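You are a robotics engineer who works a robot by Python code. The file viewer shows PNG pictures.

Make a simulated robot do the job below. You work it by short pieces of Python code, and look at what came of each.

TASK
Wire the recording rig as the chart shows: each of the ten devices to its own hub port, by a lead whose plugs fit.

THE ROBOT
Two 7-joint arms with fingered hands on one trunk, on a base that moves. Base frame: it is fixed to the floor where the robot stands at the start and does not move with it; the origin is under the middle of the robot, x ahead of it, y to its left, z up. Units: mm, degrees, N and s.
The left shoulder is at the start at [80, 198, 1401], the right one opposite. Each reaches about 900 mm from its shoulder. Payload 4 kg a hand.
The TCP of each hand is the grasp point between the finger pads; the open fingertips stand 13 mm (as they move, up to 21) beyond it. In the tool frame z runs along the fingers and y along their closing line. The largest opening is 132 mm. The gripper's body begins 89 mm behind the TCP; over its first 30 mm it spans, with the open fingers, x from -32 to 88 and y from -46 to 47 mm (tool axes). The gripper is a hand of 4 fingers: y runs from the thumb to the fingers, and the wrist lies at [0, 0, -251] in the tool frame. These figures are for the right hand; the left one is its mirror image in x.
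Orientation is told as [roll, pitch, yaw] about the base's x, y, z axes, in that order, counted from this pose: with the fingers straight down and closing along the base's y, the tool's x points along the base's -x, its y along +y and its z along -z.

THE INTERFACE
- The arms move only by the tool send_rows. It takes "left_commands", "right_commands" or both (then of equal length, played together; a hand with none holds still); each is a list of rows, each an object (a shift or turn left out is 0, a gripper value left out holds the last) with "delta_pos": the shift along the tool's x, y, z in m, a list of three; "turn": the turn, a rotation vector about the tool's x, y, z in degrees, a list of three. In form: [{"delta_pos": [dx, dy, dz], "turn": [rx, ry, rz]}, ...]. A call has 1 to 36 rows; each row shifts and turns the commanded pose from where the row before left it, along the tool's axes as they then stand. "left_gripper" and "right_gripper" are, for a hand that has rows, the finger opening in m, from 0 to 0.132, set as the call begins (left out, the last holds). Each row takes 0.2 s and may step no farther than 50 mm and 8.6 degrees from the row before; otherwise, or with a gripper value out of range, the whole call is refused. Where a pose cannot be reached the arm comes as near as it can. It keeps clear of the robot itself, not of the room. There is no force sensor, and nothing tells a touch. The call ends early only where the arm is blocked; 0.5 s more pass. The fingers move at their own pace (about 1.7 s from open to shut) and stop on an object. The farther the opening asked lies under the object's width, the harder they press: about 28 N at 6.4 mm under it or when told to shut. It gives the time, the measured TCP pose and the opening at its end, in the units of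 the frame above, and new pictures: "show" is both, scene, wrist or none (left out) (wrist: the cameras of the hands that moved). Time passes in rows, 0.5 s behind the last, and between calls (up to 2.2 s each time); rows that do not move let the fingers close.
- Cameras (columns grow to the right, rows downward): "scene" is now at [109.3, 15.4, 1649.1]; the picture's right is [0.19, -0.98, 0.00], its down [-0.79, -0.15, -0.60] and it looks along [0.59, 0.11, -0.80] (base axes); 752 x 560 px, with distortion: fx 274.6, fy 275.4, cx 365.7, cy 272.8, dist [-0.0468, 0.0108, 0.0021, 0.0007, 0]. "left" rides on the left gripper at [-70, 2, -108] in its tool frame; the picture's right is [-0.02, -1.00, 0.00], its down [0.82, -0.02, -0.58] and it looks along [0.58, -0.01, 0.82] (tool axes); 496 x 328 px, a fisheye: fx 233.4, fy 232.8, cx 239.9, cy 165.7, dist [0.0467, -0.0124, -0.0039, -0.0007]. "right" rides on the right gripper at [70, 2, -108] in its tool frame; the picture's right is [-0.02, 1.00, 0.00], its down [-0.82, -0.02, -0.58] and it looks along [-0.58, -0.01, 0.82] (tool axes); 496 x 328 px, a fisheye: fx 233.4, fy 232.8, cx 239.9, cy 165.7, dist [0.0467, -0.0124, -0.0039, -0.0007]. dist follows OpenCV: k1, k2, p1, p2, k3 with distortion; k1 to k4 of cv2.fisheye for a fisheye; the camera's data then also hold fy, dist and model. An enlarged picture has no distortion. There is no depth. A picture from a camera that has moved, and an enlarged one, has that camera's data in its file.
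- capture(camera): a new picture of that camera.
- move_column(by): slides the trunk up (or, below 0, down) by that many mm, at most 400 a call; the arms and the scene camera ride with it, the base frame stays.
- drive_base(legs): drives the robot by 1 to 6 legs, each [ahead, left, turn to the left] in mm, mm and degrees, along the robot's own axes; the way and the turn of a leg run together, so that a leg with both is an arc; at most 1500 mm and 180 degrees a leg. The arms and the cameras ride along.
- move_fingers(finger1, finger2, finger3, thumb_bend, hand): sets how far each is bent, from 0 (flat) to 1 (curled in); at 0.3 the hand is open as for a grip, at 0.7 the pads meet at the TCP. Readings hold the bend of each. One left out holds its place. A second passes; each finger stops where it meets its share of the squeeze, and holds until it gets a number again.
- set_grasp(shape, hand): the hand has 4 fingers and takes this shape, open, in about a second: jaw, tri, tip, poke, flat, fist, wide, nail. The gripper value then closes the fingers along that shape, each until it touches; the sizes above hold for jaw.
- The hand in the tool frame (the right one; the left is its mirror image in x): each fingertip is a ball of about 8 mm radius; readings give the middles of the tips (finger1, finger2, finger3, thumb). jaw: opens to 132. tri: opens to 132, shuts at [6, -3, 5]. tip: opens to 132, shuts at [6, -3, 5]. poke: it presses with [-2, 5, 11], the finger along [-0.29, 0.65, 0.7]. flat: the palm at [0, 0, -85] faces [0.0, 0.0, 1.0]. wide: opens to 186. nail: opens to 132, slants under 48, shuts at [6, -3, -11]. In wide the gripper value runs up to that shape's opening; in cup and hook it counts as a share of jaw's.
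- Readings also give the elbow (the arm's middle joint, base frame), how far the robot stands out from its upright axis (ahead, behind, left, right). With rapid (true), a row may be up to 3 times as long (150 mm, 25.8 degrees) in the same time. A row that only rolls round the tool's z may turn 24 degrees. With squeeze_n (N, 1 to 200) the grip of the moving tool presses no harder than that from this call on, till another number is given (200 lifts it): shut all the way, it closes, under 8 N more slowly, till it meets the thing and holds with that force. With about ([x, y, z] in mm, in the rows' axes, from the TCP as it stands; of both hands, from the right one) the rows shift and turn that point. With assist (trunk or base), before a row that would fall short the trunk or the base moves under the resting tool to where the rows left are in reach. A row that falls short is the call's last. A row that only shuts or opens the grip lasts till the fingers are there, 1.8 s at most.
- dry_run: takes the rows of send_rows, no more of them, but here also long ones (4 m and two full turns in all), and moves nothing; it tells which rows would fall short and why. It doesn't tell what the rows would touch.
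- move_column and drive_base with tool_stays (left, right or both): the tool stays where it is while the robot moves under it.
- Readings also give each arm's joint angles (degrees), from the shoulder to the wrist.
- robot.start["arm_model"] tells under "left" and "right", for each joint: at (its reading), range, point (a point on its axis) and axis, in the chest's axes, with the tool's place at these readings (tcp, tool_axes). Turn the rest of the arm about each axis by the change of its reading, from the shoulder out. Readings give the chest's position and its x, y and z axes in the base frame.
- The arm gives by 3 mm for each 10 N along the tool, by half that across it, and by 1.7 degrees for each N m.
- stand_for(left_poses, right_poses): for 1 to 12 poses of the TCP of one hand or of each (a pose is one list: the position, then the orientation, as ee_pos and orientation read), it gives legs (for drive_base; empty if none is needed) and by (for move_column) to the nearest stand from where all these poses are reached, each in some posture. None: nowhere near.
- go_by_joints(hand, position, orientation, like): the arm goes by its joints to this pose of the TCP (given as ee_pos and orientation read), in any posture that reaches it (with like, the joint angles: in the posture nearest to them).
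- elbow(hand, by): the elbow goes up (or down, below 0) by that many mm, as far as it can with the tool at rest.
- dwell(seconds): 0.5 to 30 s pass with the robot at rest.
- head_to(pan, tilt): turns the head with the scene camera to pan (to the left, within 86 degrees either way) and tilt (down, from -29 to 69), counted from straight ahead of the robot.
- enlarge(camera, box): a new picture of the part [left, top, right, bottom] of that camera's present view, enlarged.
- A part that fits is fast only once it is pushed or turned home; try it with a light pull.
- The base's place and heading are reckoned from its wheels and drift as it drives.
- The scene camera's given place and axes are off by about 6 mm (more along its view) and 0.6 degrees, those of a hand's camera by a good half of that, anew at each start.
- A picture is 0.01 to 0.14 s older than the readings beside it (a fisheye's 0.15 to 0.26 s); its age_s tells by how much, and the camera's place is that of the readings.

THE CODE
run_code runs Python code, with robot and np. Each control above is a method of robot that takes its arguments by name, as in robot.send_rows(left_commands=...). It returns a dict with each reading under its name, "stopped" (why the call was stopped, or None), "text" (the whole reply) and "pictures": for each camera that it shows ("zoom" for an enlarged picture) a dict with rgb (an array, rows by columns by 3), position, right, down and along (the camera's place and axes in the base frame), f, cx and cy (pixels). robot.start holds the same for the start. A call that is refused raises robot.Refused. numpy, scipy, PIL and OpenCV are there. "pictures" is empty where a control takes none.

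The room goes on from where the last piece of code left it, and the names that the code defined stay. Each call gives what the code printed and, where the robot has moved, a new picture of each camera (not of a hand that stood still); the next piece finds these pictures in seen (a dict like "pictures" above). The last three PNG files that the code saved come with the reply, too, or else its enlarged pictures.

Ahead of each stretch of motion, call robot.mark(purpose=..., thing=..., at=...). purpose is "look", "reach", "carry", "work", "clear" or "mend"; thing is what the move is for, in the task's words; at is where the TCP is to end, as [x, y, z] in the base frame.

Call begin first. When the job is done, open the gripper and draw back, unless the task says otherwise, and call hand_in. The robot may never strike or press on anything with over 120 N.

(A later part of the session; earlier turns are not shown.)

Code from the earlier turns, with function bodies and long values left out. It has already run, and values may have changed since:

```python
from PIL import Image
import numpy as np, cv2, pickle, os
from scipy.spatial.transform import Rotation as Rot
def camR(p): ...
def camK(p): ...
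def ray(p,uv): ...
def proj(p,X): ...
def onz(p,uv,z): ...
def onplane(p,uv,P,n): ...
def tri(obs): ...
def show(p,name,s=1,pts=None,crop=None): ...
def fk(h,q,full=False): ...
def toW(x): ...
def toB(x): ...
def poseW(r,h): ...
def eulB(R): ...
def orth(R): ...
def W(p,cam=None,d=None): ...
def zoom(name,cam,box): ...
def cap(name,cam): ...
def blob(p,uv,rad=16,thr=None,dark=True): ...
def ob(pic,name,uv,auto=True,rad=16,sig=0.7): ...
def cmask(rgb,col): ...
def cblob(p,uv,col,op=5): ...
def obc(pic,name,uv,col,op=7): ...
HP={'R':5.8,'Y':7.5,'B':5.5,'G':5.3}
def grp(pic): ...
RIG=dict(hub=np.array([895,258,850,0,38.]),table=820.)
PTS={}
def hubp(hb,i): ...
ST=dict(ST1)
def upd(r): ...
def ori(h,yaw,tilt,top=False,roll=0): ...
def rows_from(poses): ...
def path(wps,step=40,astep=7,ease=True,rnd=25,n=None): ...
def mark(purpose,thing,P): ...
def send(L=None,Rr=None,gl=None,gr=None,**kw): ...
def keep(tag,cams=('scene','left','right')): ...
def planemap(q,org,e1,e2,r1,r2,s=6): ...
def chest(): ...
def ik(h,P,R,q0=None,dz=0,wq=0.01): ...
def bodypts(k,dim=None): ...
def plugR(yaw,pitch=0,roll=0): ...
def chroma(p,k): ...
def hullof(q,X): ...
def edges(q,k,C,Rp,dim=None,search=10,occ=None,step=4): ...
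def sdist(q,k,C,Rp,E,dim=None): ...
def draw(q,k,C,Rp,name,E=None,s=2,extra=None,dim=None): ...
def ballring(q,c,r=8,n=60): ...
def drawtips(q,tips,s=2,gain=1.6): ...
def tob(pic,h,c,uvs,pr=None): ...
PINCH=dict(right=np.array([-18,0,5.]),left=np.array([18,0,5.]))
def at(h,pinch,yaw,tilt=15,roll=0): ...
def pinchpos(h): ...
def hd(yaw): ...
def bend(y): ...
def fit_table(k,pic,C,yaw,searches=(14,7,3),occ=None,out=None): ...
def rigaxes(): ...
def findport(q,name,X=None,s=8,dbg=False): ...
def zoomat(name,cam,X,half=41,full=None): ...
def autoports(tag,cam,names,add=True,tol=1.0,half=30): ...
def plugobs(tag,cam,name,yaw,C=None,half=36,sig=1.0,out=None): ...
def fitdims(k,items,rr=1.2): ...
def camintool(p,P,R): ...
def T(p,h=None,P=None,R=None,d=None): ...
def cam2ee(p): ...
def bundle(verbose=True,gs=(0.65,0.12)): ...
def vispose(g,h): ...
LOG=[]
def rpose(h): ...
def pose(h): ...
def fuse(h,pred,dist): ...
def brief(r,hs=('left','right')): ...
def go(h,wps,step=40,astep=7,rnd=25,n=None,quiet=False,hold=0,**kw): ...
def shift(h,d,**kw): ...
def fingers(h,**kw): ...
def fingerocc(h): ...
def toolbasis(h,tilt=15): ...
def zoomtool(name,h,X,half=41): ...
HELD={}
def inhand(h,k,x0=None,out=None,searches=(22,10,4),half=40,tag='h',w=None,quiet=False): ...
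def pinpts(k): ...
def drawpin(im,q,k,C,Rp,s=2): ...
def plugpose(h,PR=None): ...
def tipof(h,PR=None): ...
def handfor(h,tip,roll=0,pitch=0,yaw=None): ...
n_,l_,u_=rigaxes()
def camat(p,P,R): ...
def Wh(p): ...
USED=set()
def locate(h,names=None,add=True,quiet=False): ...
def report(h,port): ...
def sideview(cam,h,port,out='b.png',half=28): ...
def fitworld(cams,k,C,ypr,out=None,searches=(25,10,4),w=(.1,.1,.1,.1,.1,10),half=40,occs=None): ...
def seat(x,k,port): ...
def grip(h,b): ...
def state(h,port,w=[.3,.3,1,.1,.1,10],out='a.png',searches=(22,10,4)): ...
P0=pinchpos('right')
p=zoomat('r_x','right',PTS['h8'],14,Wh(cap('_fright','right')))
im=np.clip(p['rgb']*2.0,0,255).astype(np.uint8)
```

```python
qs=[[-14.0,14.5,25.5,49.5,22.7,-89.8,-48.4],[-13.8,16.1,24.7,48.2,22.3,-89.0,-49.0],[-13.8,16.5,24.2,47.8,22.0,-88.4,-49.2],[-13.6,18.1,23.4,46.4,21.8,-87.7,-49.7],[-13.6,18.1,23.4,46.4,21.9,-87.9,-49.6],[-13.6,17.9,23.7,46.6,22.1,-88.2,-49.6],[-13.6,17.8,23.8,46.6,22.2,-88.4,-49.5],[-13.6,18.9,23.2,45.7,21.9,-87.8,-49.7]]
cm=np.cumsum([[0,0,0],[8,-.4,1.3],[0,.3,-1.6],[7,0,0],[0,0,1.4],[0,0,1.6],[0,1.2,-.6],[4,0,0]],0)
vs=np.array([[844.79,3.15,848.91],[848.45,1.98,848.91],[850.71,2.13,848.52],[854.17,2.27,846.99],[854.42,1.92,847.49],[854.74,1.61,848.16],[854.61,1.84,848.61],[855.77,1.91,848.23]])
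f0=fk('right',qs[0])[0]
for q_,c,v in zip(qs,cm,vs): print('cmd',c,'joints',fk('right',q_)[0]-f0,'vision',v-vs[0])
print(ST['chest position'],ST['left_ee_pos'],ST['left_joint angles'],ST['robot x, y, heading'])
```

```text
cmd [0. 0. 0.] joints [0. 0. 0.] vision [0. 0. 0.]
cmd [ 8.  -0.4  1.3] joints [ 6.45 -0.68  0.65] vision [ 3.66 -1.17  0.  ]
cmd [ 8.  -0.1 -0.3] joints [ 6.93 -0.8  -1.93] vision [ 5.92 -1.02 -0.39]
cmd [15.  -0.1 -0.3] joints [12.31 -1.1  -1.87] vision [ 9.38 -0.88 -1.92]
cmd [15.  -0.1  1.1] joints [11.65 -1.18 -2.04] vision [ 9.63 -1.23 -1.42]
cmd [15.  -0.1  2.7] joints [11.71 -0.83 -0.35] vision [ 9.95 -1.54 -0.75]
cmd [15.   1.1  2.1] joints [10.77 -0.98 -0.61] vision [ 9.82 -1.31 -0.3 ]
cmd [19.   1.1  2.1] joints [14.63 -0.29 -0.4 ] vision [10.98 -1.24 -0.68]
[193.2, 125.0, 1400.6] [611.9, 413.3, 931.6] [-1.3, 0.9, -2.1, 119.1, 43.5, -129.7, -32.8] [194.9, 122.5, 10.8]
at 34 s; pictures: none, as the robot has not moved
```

```python
P0=pinchpos('right')
shift('right',-11*n_+[0,-1.2,-1.0],n=3,hold=1)
state('right','h8'); print('moved',pinchpos('right')-P0); print(ST['chest position'],ST['chest axes']); print('joints',fk('right',ST['right_joint angles'])[0]-f0,'cmd',cm[-1]+[-11,-1.2,-1],'vision',pinchpos('right')-vs[0])
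```

```text
right read-pred [11.04  0.24  1.97] [9.42 1.31 1.61] rot [ 0.2  -0.54  0.03]
t 35.3 stopped None
right pinch [854.49   1.6  849.1 ] tilt 14.8 q [-13.7, 16.4, 24.7, 47.9, 22.2, -88.6, -49.2] tips [[-17.8, 11.6, 4.0], [-17.5, -11.9, 3.9]] bend [0.0, 0.68, 0.68, 0.15]
in hand [ 5.98  0.02  1.87  0.32  1.29 -0.01] +- [0.4  0.03 0.29 0.19 0.47 0.1 ] n 105 res 0.25
tip-port (in,left,up) [18.15  0.04  1.45] yaw 0.3 pitch 1.1 roll -0.0
pinch [854.95   1.81 849.07]
moved [-0.81 -0.1   0.85]
[197.5, 125.7, 1400.4] [[0.9819, 0.1893, -0.0037], [-0.1893, 0.9819, -0.0004], [0.0036, 0.0011, 1.0]]
joints [ 9.21 -0.72  1.94] cmd [ 8.  -0.1  1.1] vision [10.16 -1.34  0.16]
at 35 s; pictures: scene, a.png
```

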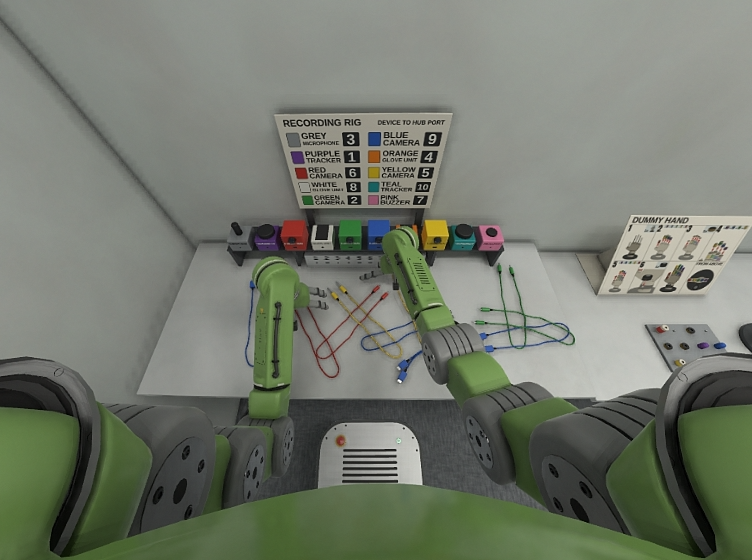

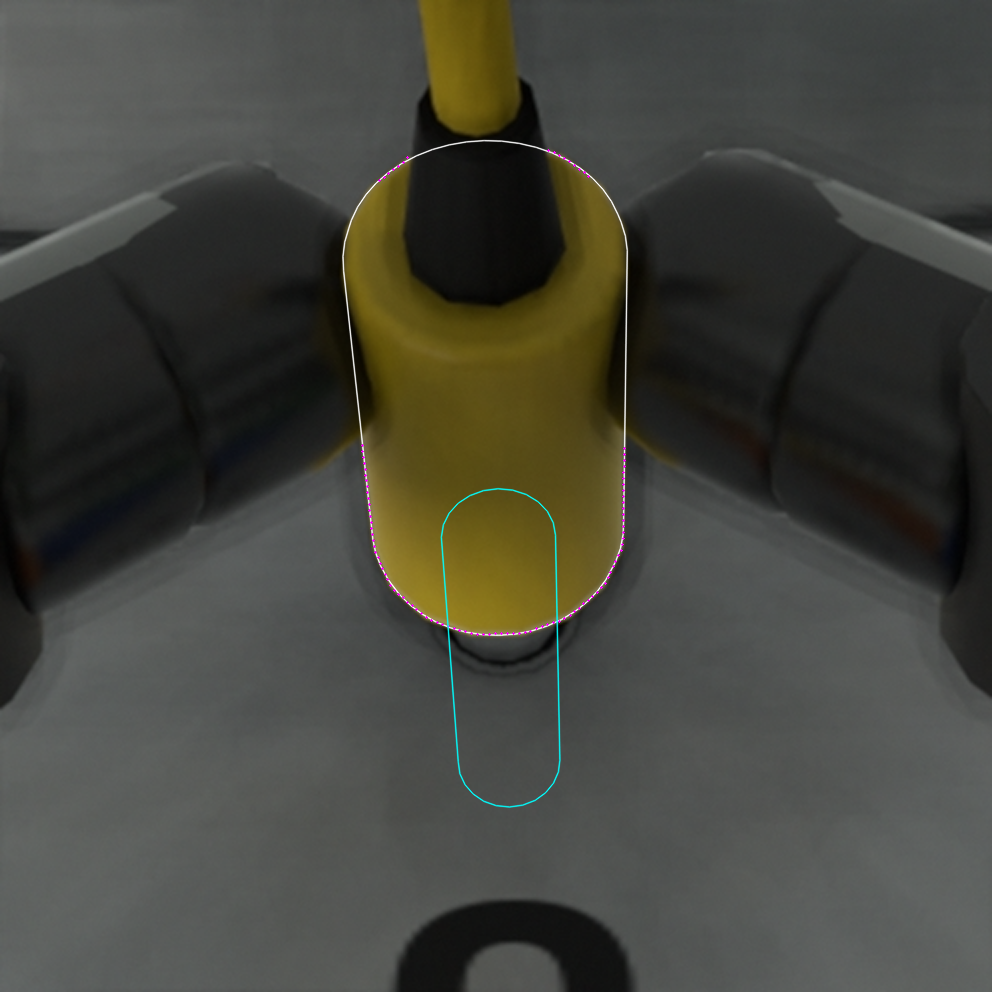

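```python
def about(PR,X,axis,deg):
    Q=Rot.from_rotvec(np.radians(deg)*np.array(axis)).as_matrix(); return X+Q@(PR[0]-X),Q@PR[1]
P0=pinchpos('right'); P,R=pose('right'); X=PTS['h8']
a=(P+[0,-0.8,-1.2]+5*n_,R); b=(P+[0,-0.8,-0.8]+11*n_,R); c=(P+[0,-0.8,-0.4]+13*n_,R)
Xa=X+[0,-0.8,-0.8]
pp=[(P,R),a,b,about(b,Xa,n_,4),about(b,Xa,n_,8),about(c,Xa,n_,4),c,c]
r=send(Rr=rows_from(pp)); fuse('right',(P+2*n_,R),10)
state('right','h8'); print('moved',pinchpos('right')-P0); print(ST['chest position'],ST['chest axes']); print('joints',fk('right',ST['right_joint angles'])[0]-f0,'cmd',np.array([8,-.1,1.1])+[13,-0.8,-.4],'vision',pinchpos('right')-vs[0]); brief(r,['right'])
```

```text
right read-pred [ 4.62 -0.92 -2.  ] [ 5.66 -1.43 -2.21] rot [-0.07  0.31  0.19]
in hand [ 3.89  0.8   2.6   0.78  3.34 -0.  ] +- [0.31 0.01 0.23 0.08 0.4  0.1 ] n 129 res 0.22
tip-port (in,left,up) [21.98  0.17  1.78] yaw 0.9 pitch 2.9 roll 1.5
pinch [860.9    0.75 847.42]
moved [ 5.94 -1.06 -1.65]
[193.5, 125.8, 1400.1] [[0.982, 0.189, -0.0009], [-0.189, 0.982, -0.0011], [0.0007, 0.0012, 1.0]]
joints [18.92 -1.97 -1.26] cmd [21.  -0.9  0.7] vision [16.11 -2.4  -1.49]
t 36.9 stopped None
right pinch [860.9    0.75 847.42] tilt 14.6 q [-13.2, 19.9, 22.7, 44.6, 21.8, -86.8, -50.6] tips [[-18.4, 12.9, 4.4], [-17.4, -11.9, 3.6]] bend [0.0, 0.68, 0.69, 0.15]
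at 37 s; pictures: scene, right, a.png
```

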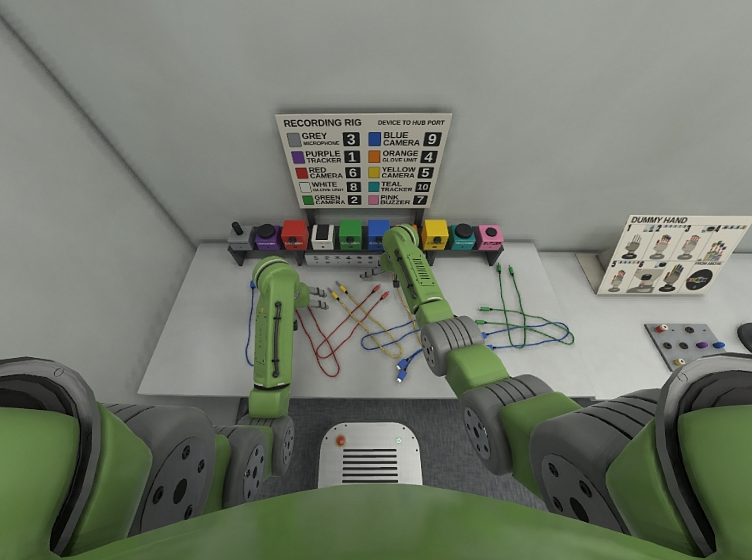

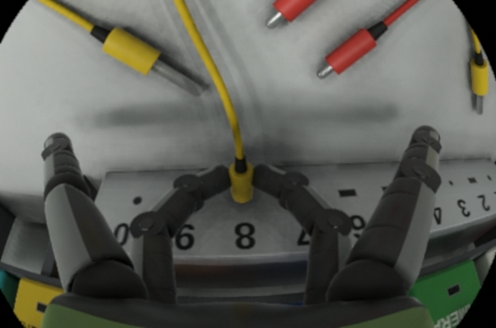

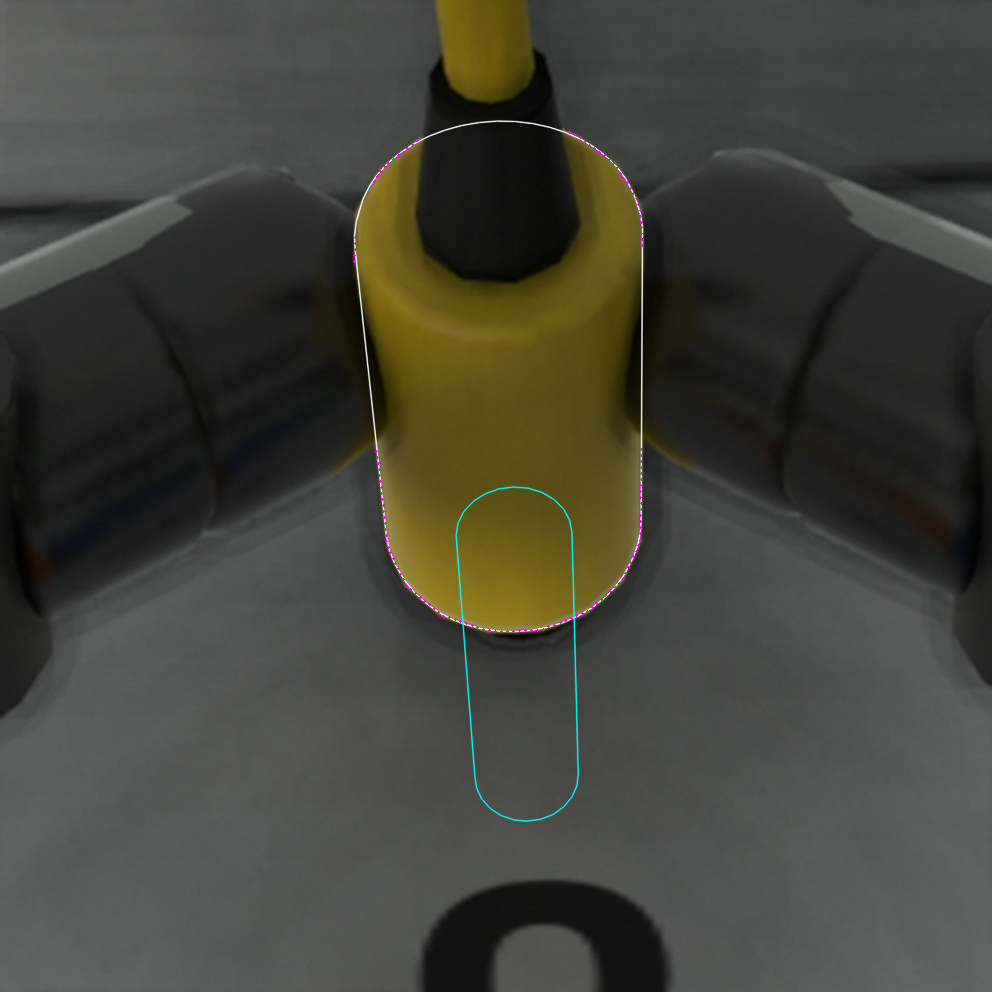

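```python
P0=pinchpos('right'); P,R=pose('right'); Xa=PTS['h8']+[0,0,-1]
a=(P+[0,0.5,0.6]+5*n_,R); b=(P+[0,0.5,1.0]+8*n_,R); c=(P+[0,0.5,1.0]+9*n_,R)
pp=[(P,R),about(a,Xa,n_,-4),about(b,Xa,n_,-8),about(c,Xa,n_,-4),about(c,Xa,n_,2),c,c]
r=send(Rr=rows_from(pp)); fuse('right',(P+5*n_,R),10)
state('right','h8'); print('moved',pinchpos('right')-P0); print(ST['chest position'],ST['chest axes']); print('joints',fk('right',ST['right_joint angles'])[0]-f0,'cmd',np.array([21,-.9,.7])+[9,0.5,1],'vision',pinchpos('right')-vs[0]); brief(r,['right'])
sideview('left','right','h8','b.png',half=20)
```

```text
right read-pred [4.77 0.93 1.04] [4.01 0.69 0.35] rot [-1.88  0.13 -0.39]
in hand [ 1.49  1.12  2.59 -0.11  2.43 -0.01] +- [0.25 0.01 0.19 0.08 0.33 0.1 ] n 145 res 0.31
tip-port (in,left,up) [28.06  0.06  1.3 ] yaw -0.0 pitch 1.8 roll 0.4
pinch [869.33   0.83 847.68]
moved [8.43 0.09 0.26]
[194.3, 125.2, 1400.7] [[0.9819, 0.1891, -0.0011], [-0.1891, 0.9819, -0.0005], [0.001, 0.0007, 1.0]]
joints [26.27 -1.79 -1.11] cmd [30.  -0.4  1.7] vision [24.54 -2.32 -1.23]
t 38.2 stopped None
right pinch [869.33   0.83 847.68] tilt 14.4 q [-13.2, 22.4, 21.6, 42.1, 21.0, -85.7, -50.5] tips [[-18.4, 12.9, 4.4], [-17.1, -11.4, 3.8]] bend [0.0, 0.67, 0.69, 0.15]
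at 38 s; pictures: scene, right, a.png, b.png
```

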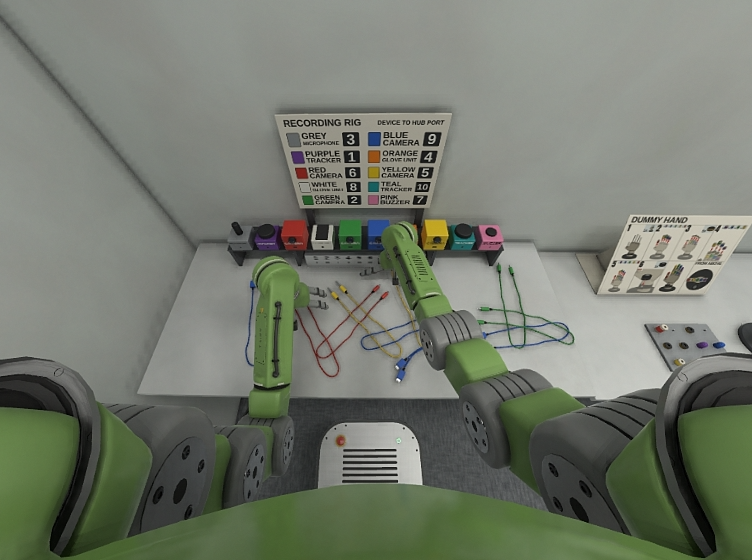

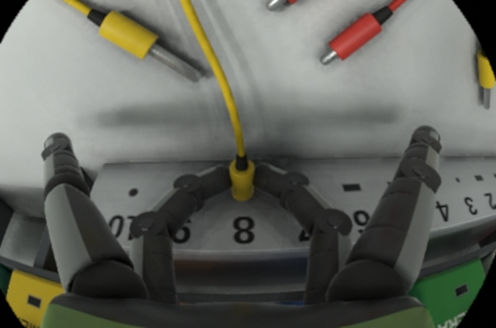

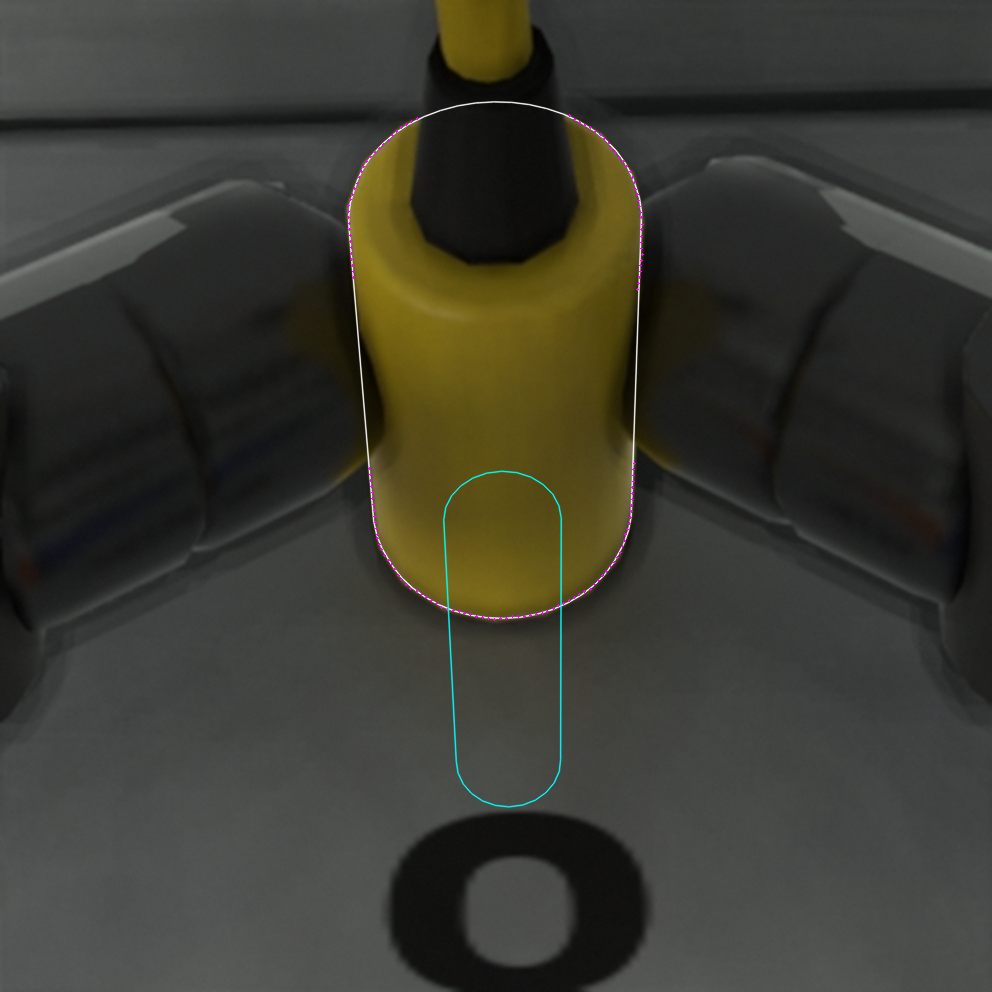

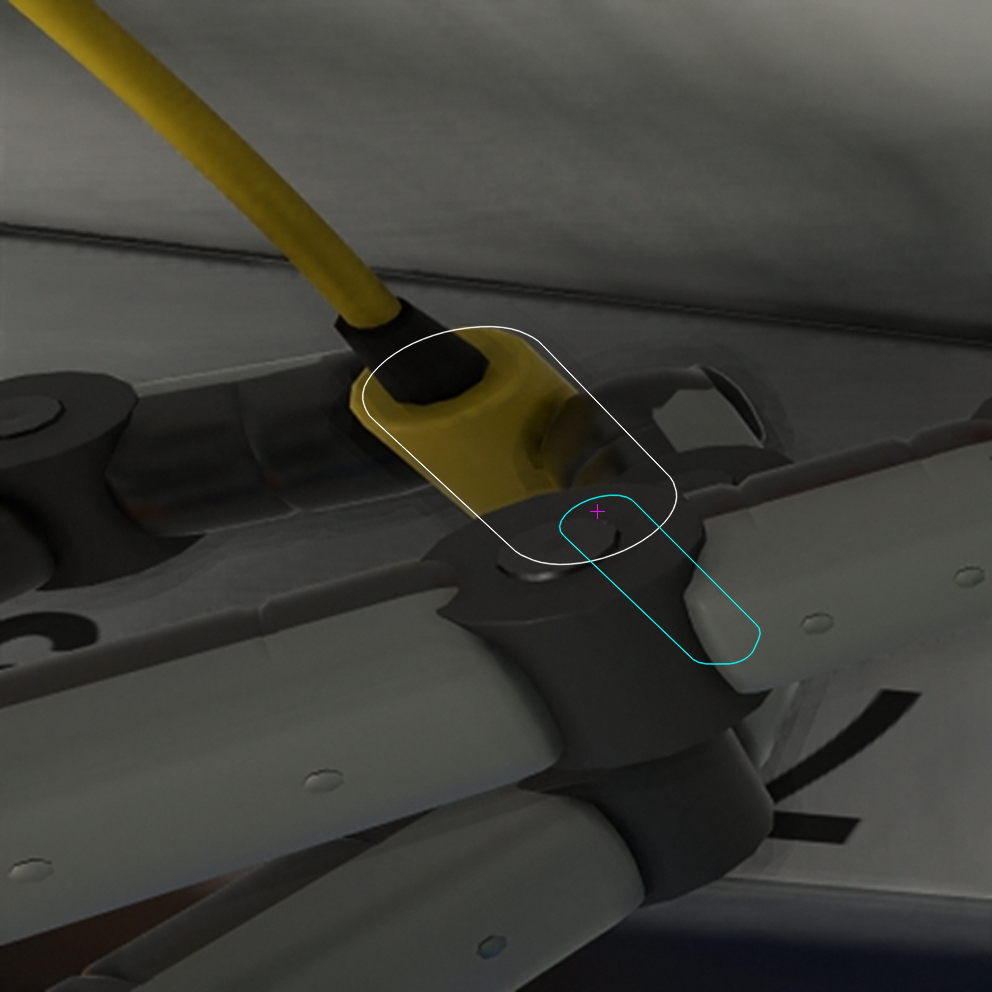

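```python
P,R=pose('right'); mark('work','light pull on the yellow plug in hub port 8',P-3*n_)
shift('right',-8.5*n_+[0,-1,-1.5],n=2,hold=1)
state('right','h8'); print(ST['chest axes'][2])
```

```text
right read-pred [7.59 0.55 2.25] [ 7.48 -0.19  1.16] rot [-0.73 -0.23 -0.32]
t 38.8 stopped None
right pinch [867.99  -0.   847.88] tilt 14.6 q [-13.2, 20.5, 22.8, 43.7, 21.2, -86.3, -50.2] tips [[-18.4, 12.9, 4.4], [-17.1, -11.4, 3.8]] bend [0.0, 0.67, 0.69, 0.15]
in hand [ 2.79  1.15  2.07  0.35  1.94 -0.01] +- [0.34 0.02 0.25 0.09 0.42 0.1 ] n 130 res 0.38
tip-port (in,left,up) [28.21  0.11  1.24] yaw 0.1 pitch 1.6 roll -0.2
pinch [868.18   0.74 848.34]
[0.0032, 0.0012, 1.0]
at 39 s; pictures: scene, a.png
```

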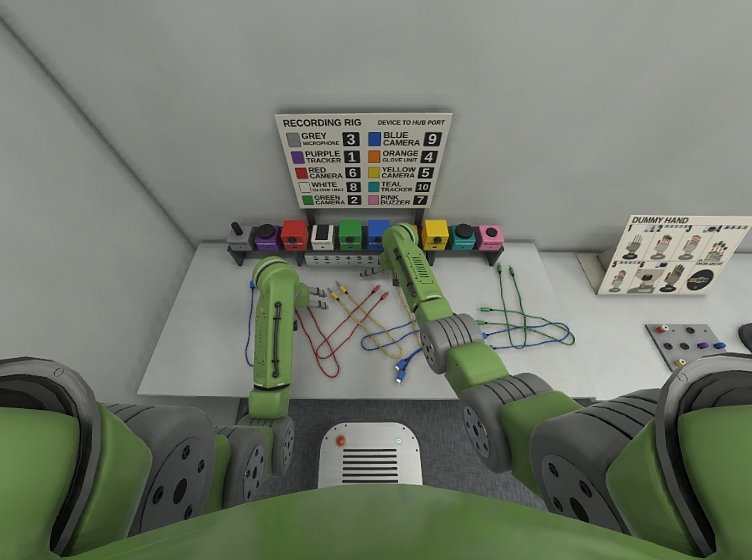

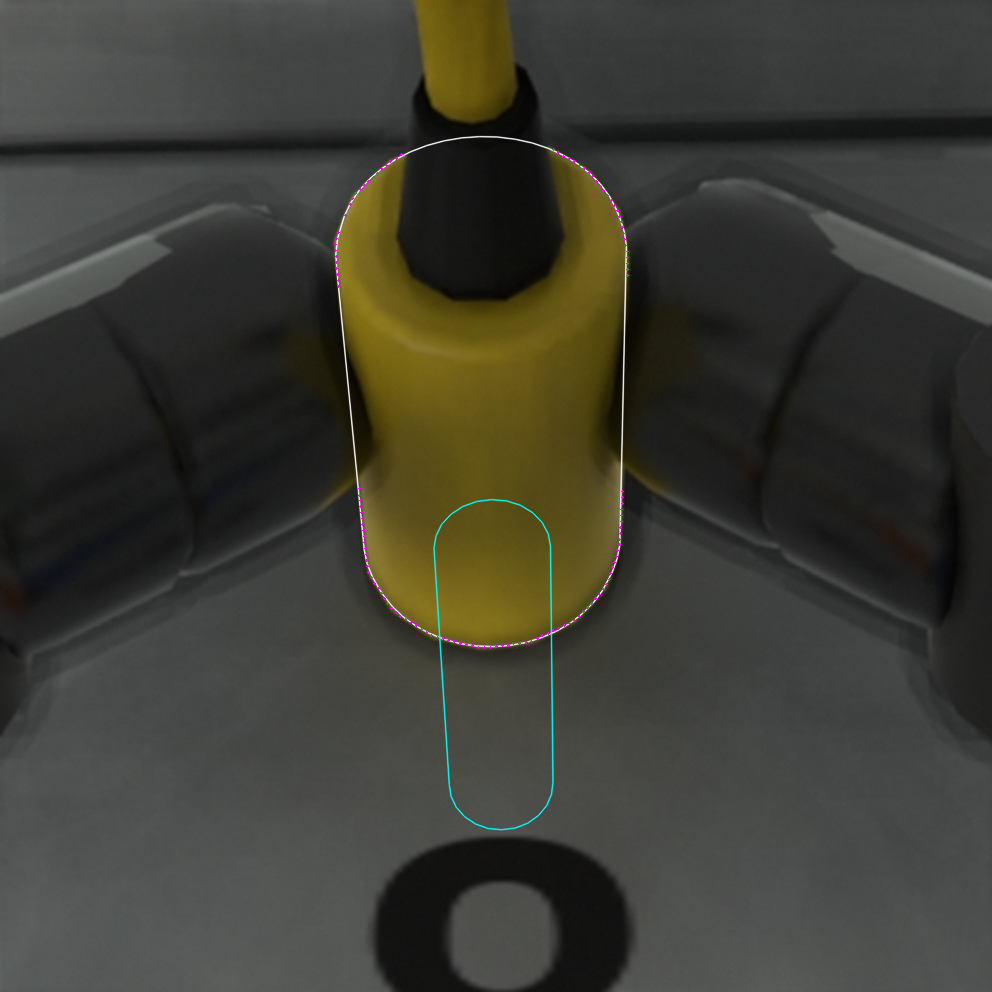

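```python
USED.add('h8')
def topmap(name='m.png',u=(470,900),v=(-600,560),s=1.4,z=None,marks=(),cams=('scene',),gain=1.0):
    "the table seen from above (u up, v to the left), stitched from enlargements"
    z=RIG['table']+3 if z is None else z
    uu,vv=np.meshgrid(np.arange(u[1],u[0],-1/s),np.arange(v[1],v[0],-1/s),indexing='ij'); X=np.stack([uu,vv,np.full_like(uu,z)],-1)
    out=np.zeros(uu.shape+(3,),np.uint8); cam=cams[0]; full=Wh(cap('_f'+cam,cam)); Xf=X.reshape(-1,3)
    def pj(q):
        c=(Xf-q['position'])@camR(q).T; return np.c_[c[:,0]/c[:,2]*q['f']+q['cx'],c[:,1]/c[:,2]*q['f']+q['cy']].reshape(uu.shape+(2,)).astype(np.float32)
    if cam=='scene':
        cs=proj(full,X[::20,::20].reshape(-1,3)); x0,y0=cs.min(0)-4; x1,y1=cs.max(0)+4; bw=150 if s<2.5 else 124; bh=bw*0.74
        for x in np.arange(x0,x1,bw-8):
            for y in np.arange(y0,y1,bh-8):
                q=W(zoom('_t',cam,[x,y,x+bw,y+bh])); uv=pj(q); m=(uv[...,0]>1)&(uv[...,0]<750)&(uv[...,1]>1)&(uv[...,1]<559)
                out[m]=cv2.remap(np.ascontiguousarray(q['rgb']),uv[...,0],uv[...,1],cv2.INTER_CUBIC)[m]
    else:
        uv=proj(full,Xf).reshape(uu.shape+(2,)).astype(np.float32); out=cv2.remap(np.ascontiguousarray(full['rgb']),uv[...,0],uv[...,1],cv2.INTER_CUBIC)
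    out=np.clip(out*gain,0,255).astype(np.uint8); g=100 if s<2.5 else 50
    for a in range(int(np.ceil(u[0]/g))*g,int(u[1]),g): cv2.line(out,(0,int((u[1]-a)*s)),(14,int((u[1]-a)*s)),(255,255,255),1); cv2.putText(out,str(a),(16,int((u[1]-a)*s)+4),0,0.45,(255,255,255),1,cv2.LINE_AA)
    for b in range(int(np.ceil(v[0]/g))*g,int(v[1]),g):
        cv2.putText(out,str(b),(int((v[1]-b)*s)-14,out.shape[0]-6),0,0.45,(255,255,255),1,cv2.LINE_AA)
        for a in range(int(np.ceil(u[0]/g))*g,int(u[1]),g): cv2.drawMarker(out,(int((v[1]-b)*s),int((u[1]-a)*s)),(255,255,255),cv2.MARKER_CROSS,7,1)
    for m in marks: cv2.circle(out,(int((v[1]-m[1])*s),int((u[1]-m[0])*s)),int(8*s),(255,0,255),1,cv2.LINE_AA)
    Image.fromarray(out).save(name)
topmap('a.png'); topmap('b.png',u=(740,890),v=(-160,160),s=4,cams=('right',),gain=1.3)
```

```text
at 39 s; pictures: a.png, b.png
```

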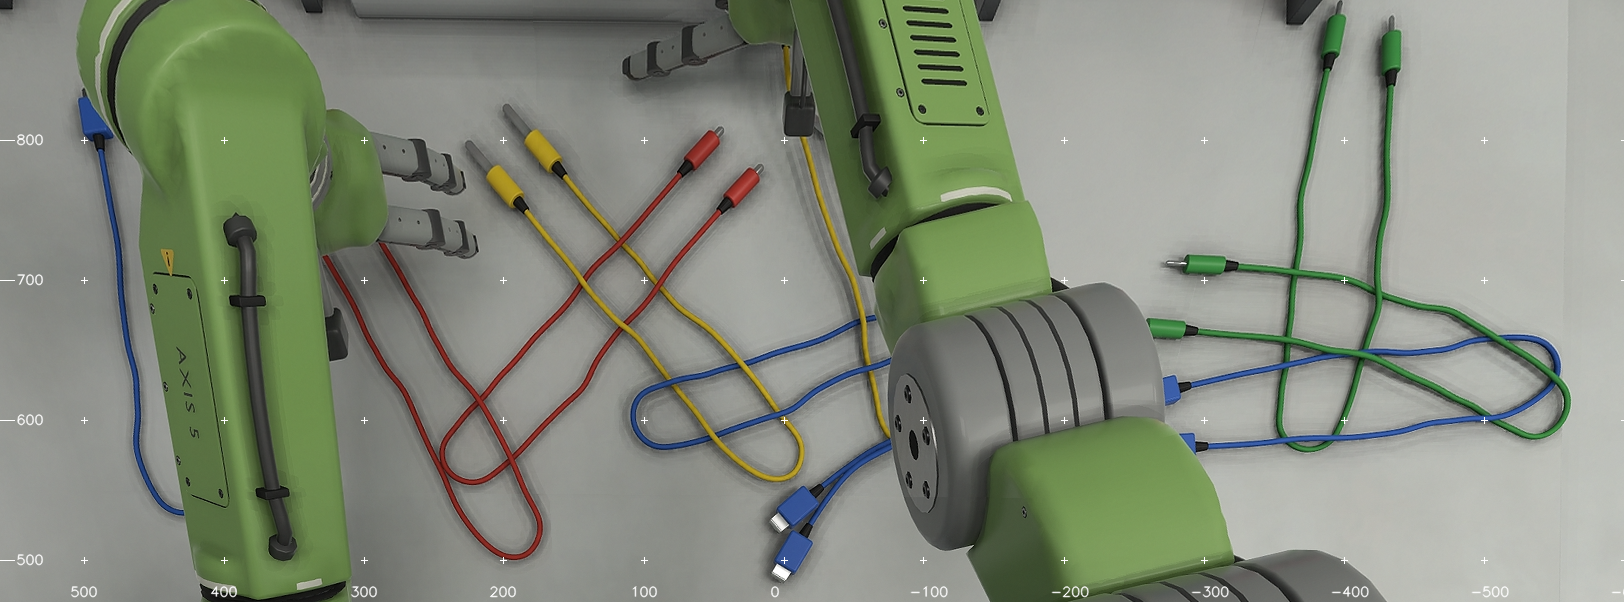

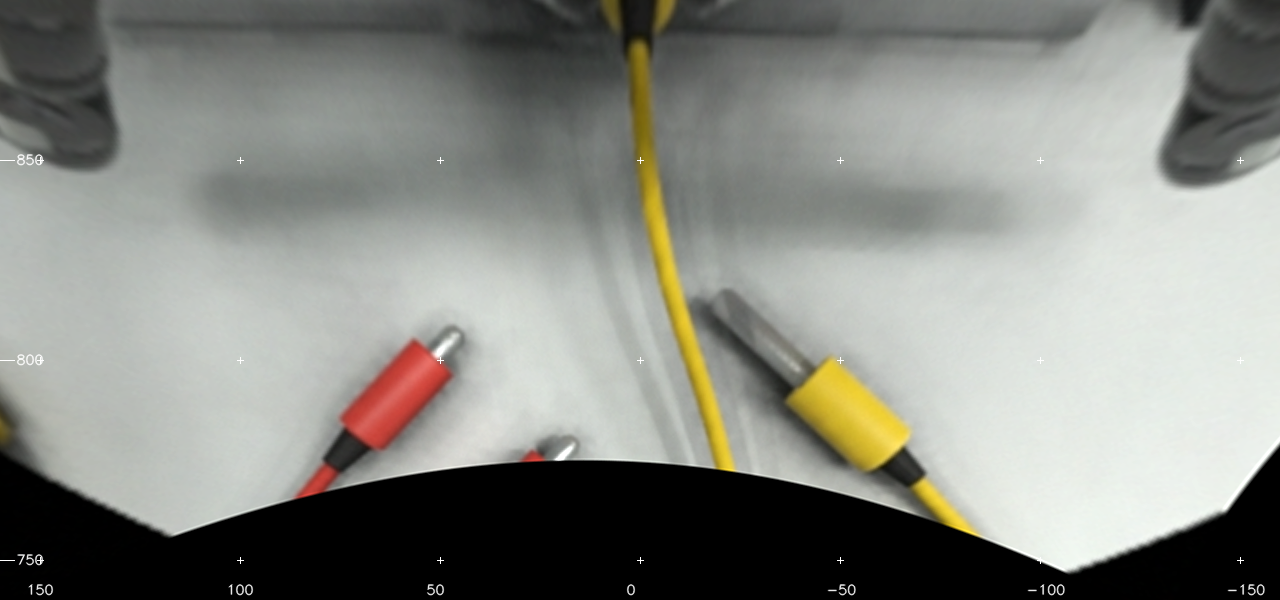

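```python
def findplug(k,C,yaw,cams=('scene',),out=None,half=36,searches=(22,10,4)):
    "a plug lying on the table"
    C=np.r_[C[:2],RIG['table']+HP[k]]
    return fitworld(list(cams),k,C,[yaw,0,0],out,searches=searches,w=(.02,.02,6,.02,3,10 if k!='B' else 3),half=half)
OPEN=dict(B=21.5,Y=19,R=17.8,G=17.6)
def grasppose(h,k,x,back=5,tilt=15,dz=9.3):
    G=x[:3]-back*hd(x[3]); G[2]=RIG['table']+dz; return at(h,G,x[3],tilt)
def clearcheck(h,PR):
    P,R=PR; s=1 if h=='right' else -1
    print('rear tips',[(P+R@[18*s,y,z]).round(0) for y,z in((103,-13),(-100,-10))])
x=findplug('R',[764,30],-44,('scene','left'),'b.png'); xR=x
tg=grasppose('right','R',x); clearcheck('right',tg)
mark('clear','yellow plug in hub port 8',pose('right')[0]+[-10,0,25])
grip('right',bend(OPEN['Y']))
fuse('right',(pose('right')[0]-2*n_,pose('right')[1]),200); locate('right')
x=fitworld(['right','left'],'Y',PTS['h8']-13*n_,[-0.7,0,0],'a.png'); seat(x,'Y','h8')
```

```text
plug [760.61  32.86 829.5  -42.76  -0.67  -0.  ] n [34, 57] res 0.22
rear tips [array([798., 139., 838.]), array([661., -11., 835.])]
t 39.9 stopped None
right pinch [868.18   0.74 848.34] tilt 14.6 q [-13.3, 20.1, 23.0, 44.1, 21.3, -86.5, -50.1] tips [[-17.3, 20.6, 5.3], [-18.6, -19.9, 4.9]] bend [0.0, 0.63, 0.63, 0.27]
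  right read-pred [-0.11 -0.95  0.77] [ 0.21 -0.7   0.54] rot [ 0.01 -0.17 -0.09]
locate ['h3', 'h6', 'h10'] corr [ 0.04  0.24  0.35  0.02 -0.    0.03] +- [0.09 0.08 0.09 0.03 0.1  0.04] max res 0.6
plug [870.57   1.85 850.78  -0.52   0.8   -0.01] n [199, 33] res 0.45
body front - port (in,left,up) [0.29 0.04 0.7 ] yaw 0.2 pitch 0.8
at 40 s; pictures: scene, b.png, a.png
```

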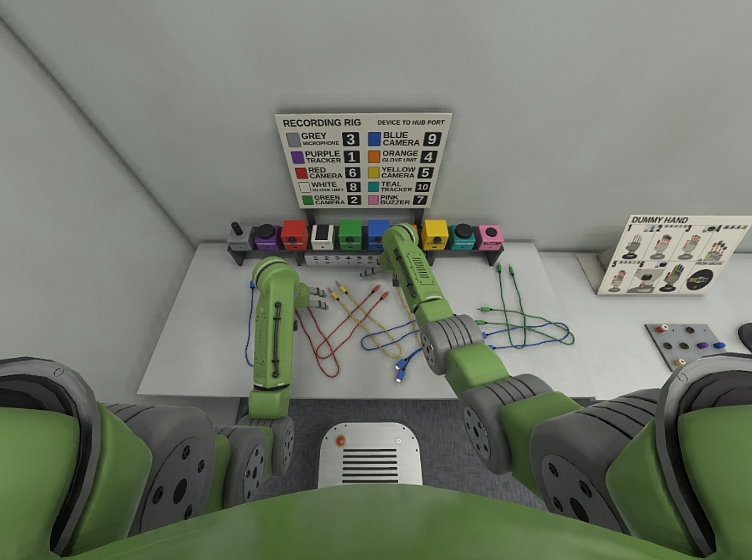

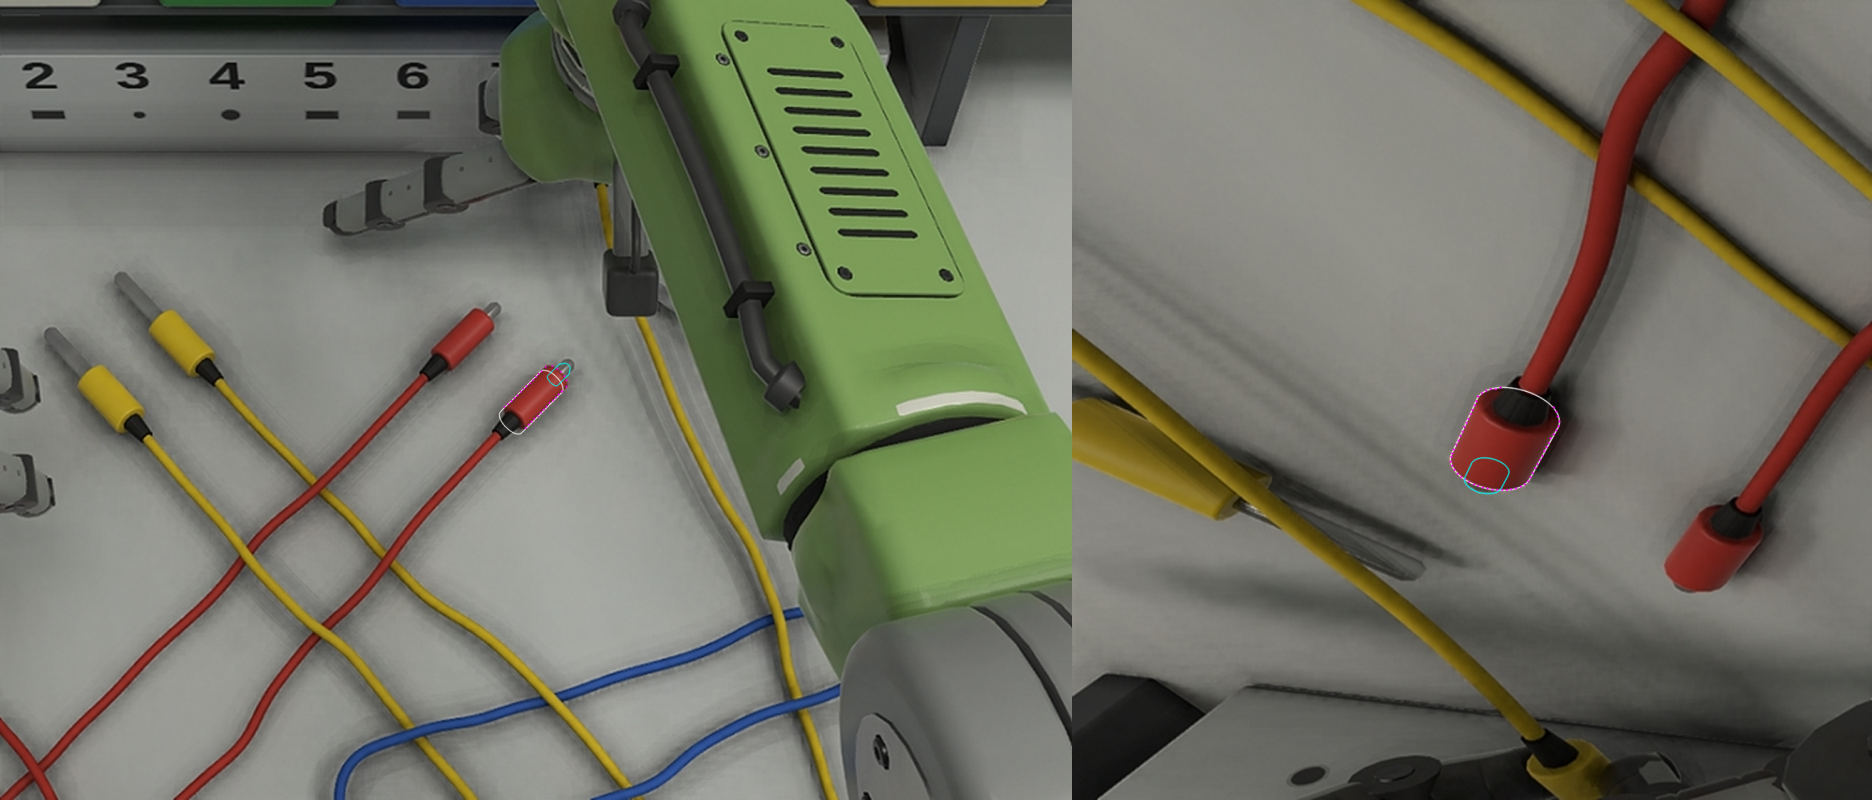

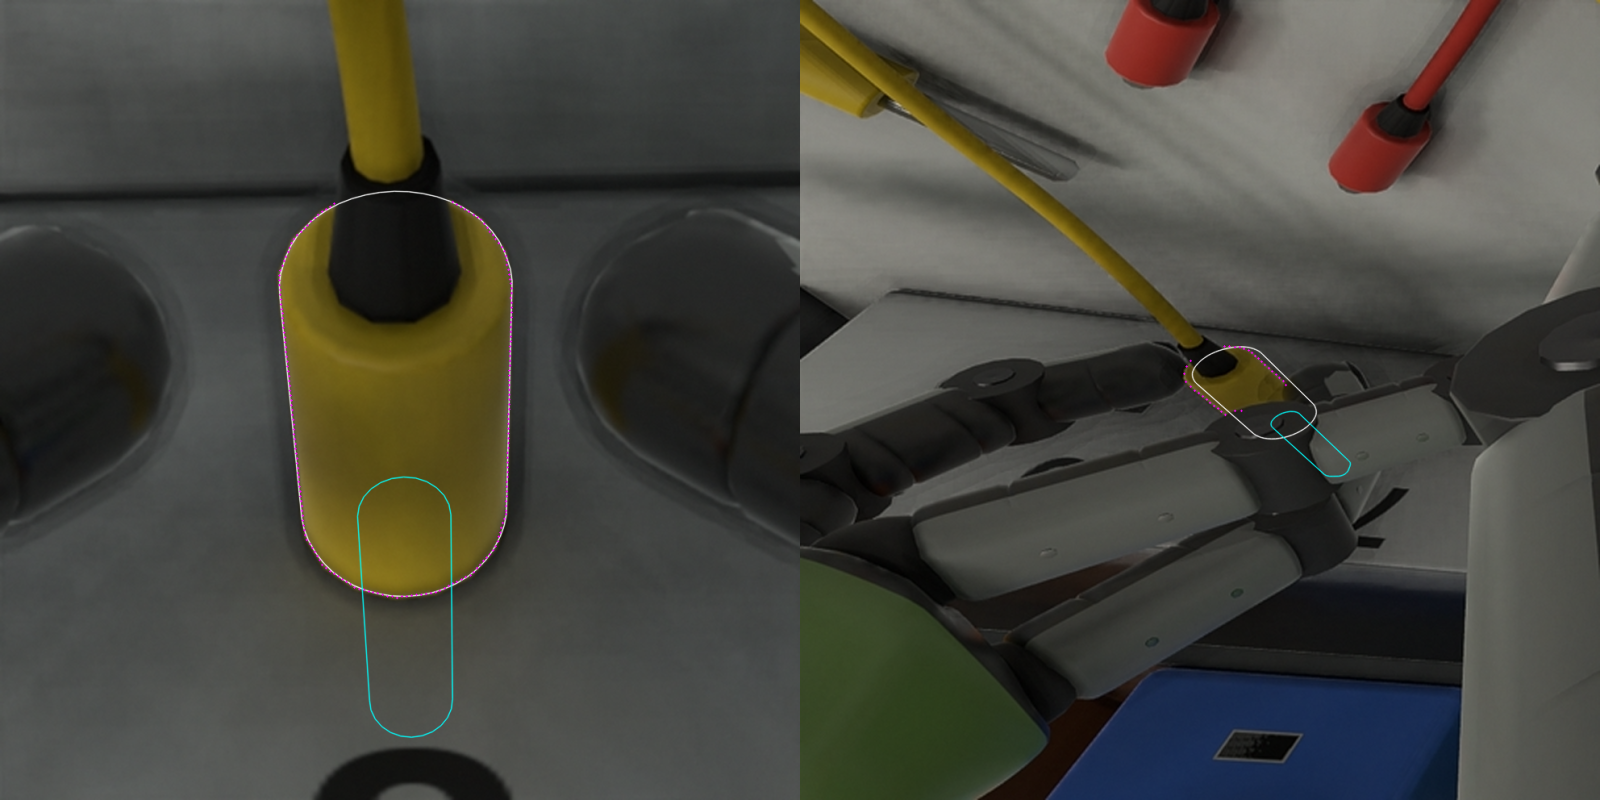

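```python
def findplug(k,C,yaw,cams=('scene',),out=None,half=36,searches=(22,10,4)):
    C=np.r_[C[:2],RIG['table']+HP[k]]
    return fitworld(list(cams),k,C,[yaw,0,0],out,searches=searches,w=(.02,.02,300,.02,100,100),half=half)
locate('left',quiet=True)
x=findplug('R',[764,30],-44,('scene','left'),'b.png'); print(PTS['R2b'])
tg=grasppose('right','R',x); P,R=pose('right')
mark('reach','plug of the middle red lead',tg[0])
go('right',[(P+[-10,0,28],R),(tg[0]+[4,0,42],tg[1]),tg],step=24,astep=7,rnd=14)
def bottomcheck(h,k,x,out='a.png'):
    Cw=x[:3]; P,R=pose(h); B=toolbasis(h); x0=np.r_[B.T@(R.T@(Cw-P)-PINCH[h]),0,0,0]; HELD[h]=(k,x0); print('expected',x0[:3])
    return inhand(h,k,x0,out=out,searches=(40,22,10,4),w=[.1,.1,3,.1,3,10])
bottomcheck('right','R',x)
```

```text
plug [764.23  30.57 826.11 -42.57  -0.    -0.  ] n [44, 57] res 0.19
[764.29  31.17 826.28]
  right read-pred [ 0.01 -1.15 -1.08] [-1.57 -0.54 -0.07] rot [-0.29 -0.03  0.14]
t 42.4 stopped None
right pinch [760.1   33.47 829.33] tilt 15.2 q [-26.8, 5.6, 32.7, 49.5, 16.0, -99.2, 10.6] tips [[-17.3, 20.6, 5.3], [-18.6, -19.9, 4.9]] bend [0.0, 0.63, 0.63, 0.3]
expected [ 4.99  0.66 -3.24]
in hand [ 2.33 -0.17 -6.75 -0.38 -1.23  0.  ] +- [0.21 0.01 0.17 0.07 0.25 0.1 ] n 174 res 0.17
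at 42 s; pictures: scene, right, b.png, a.png
```

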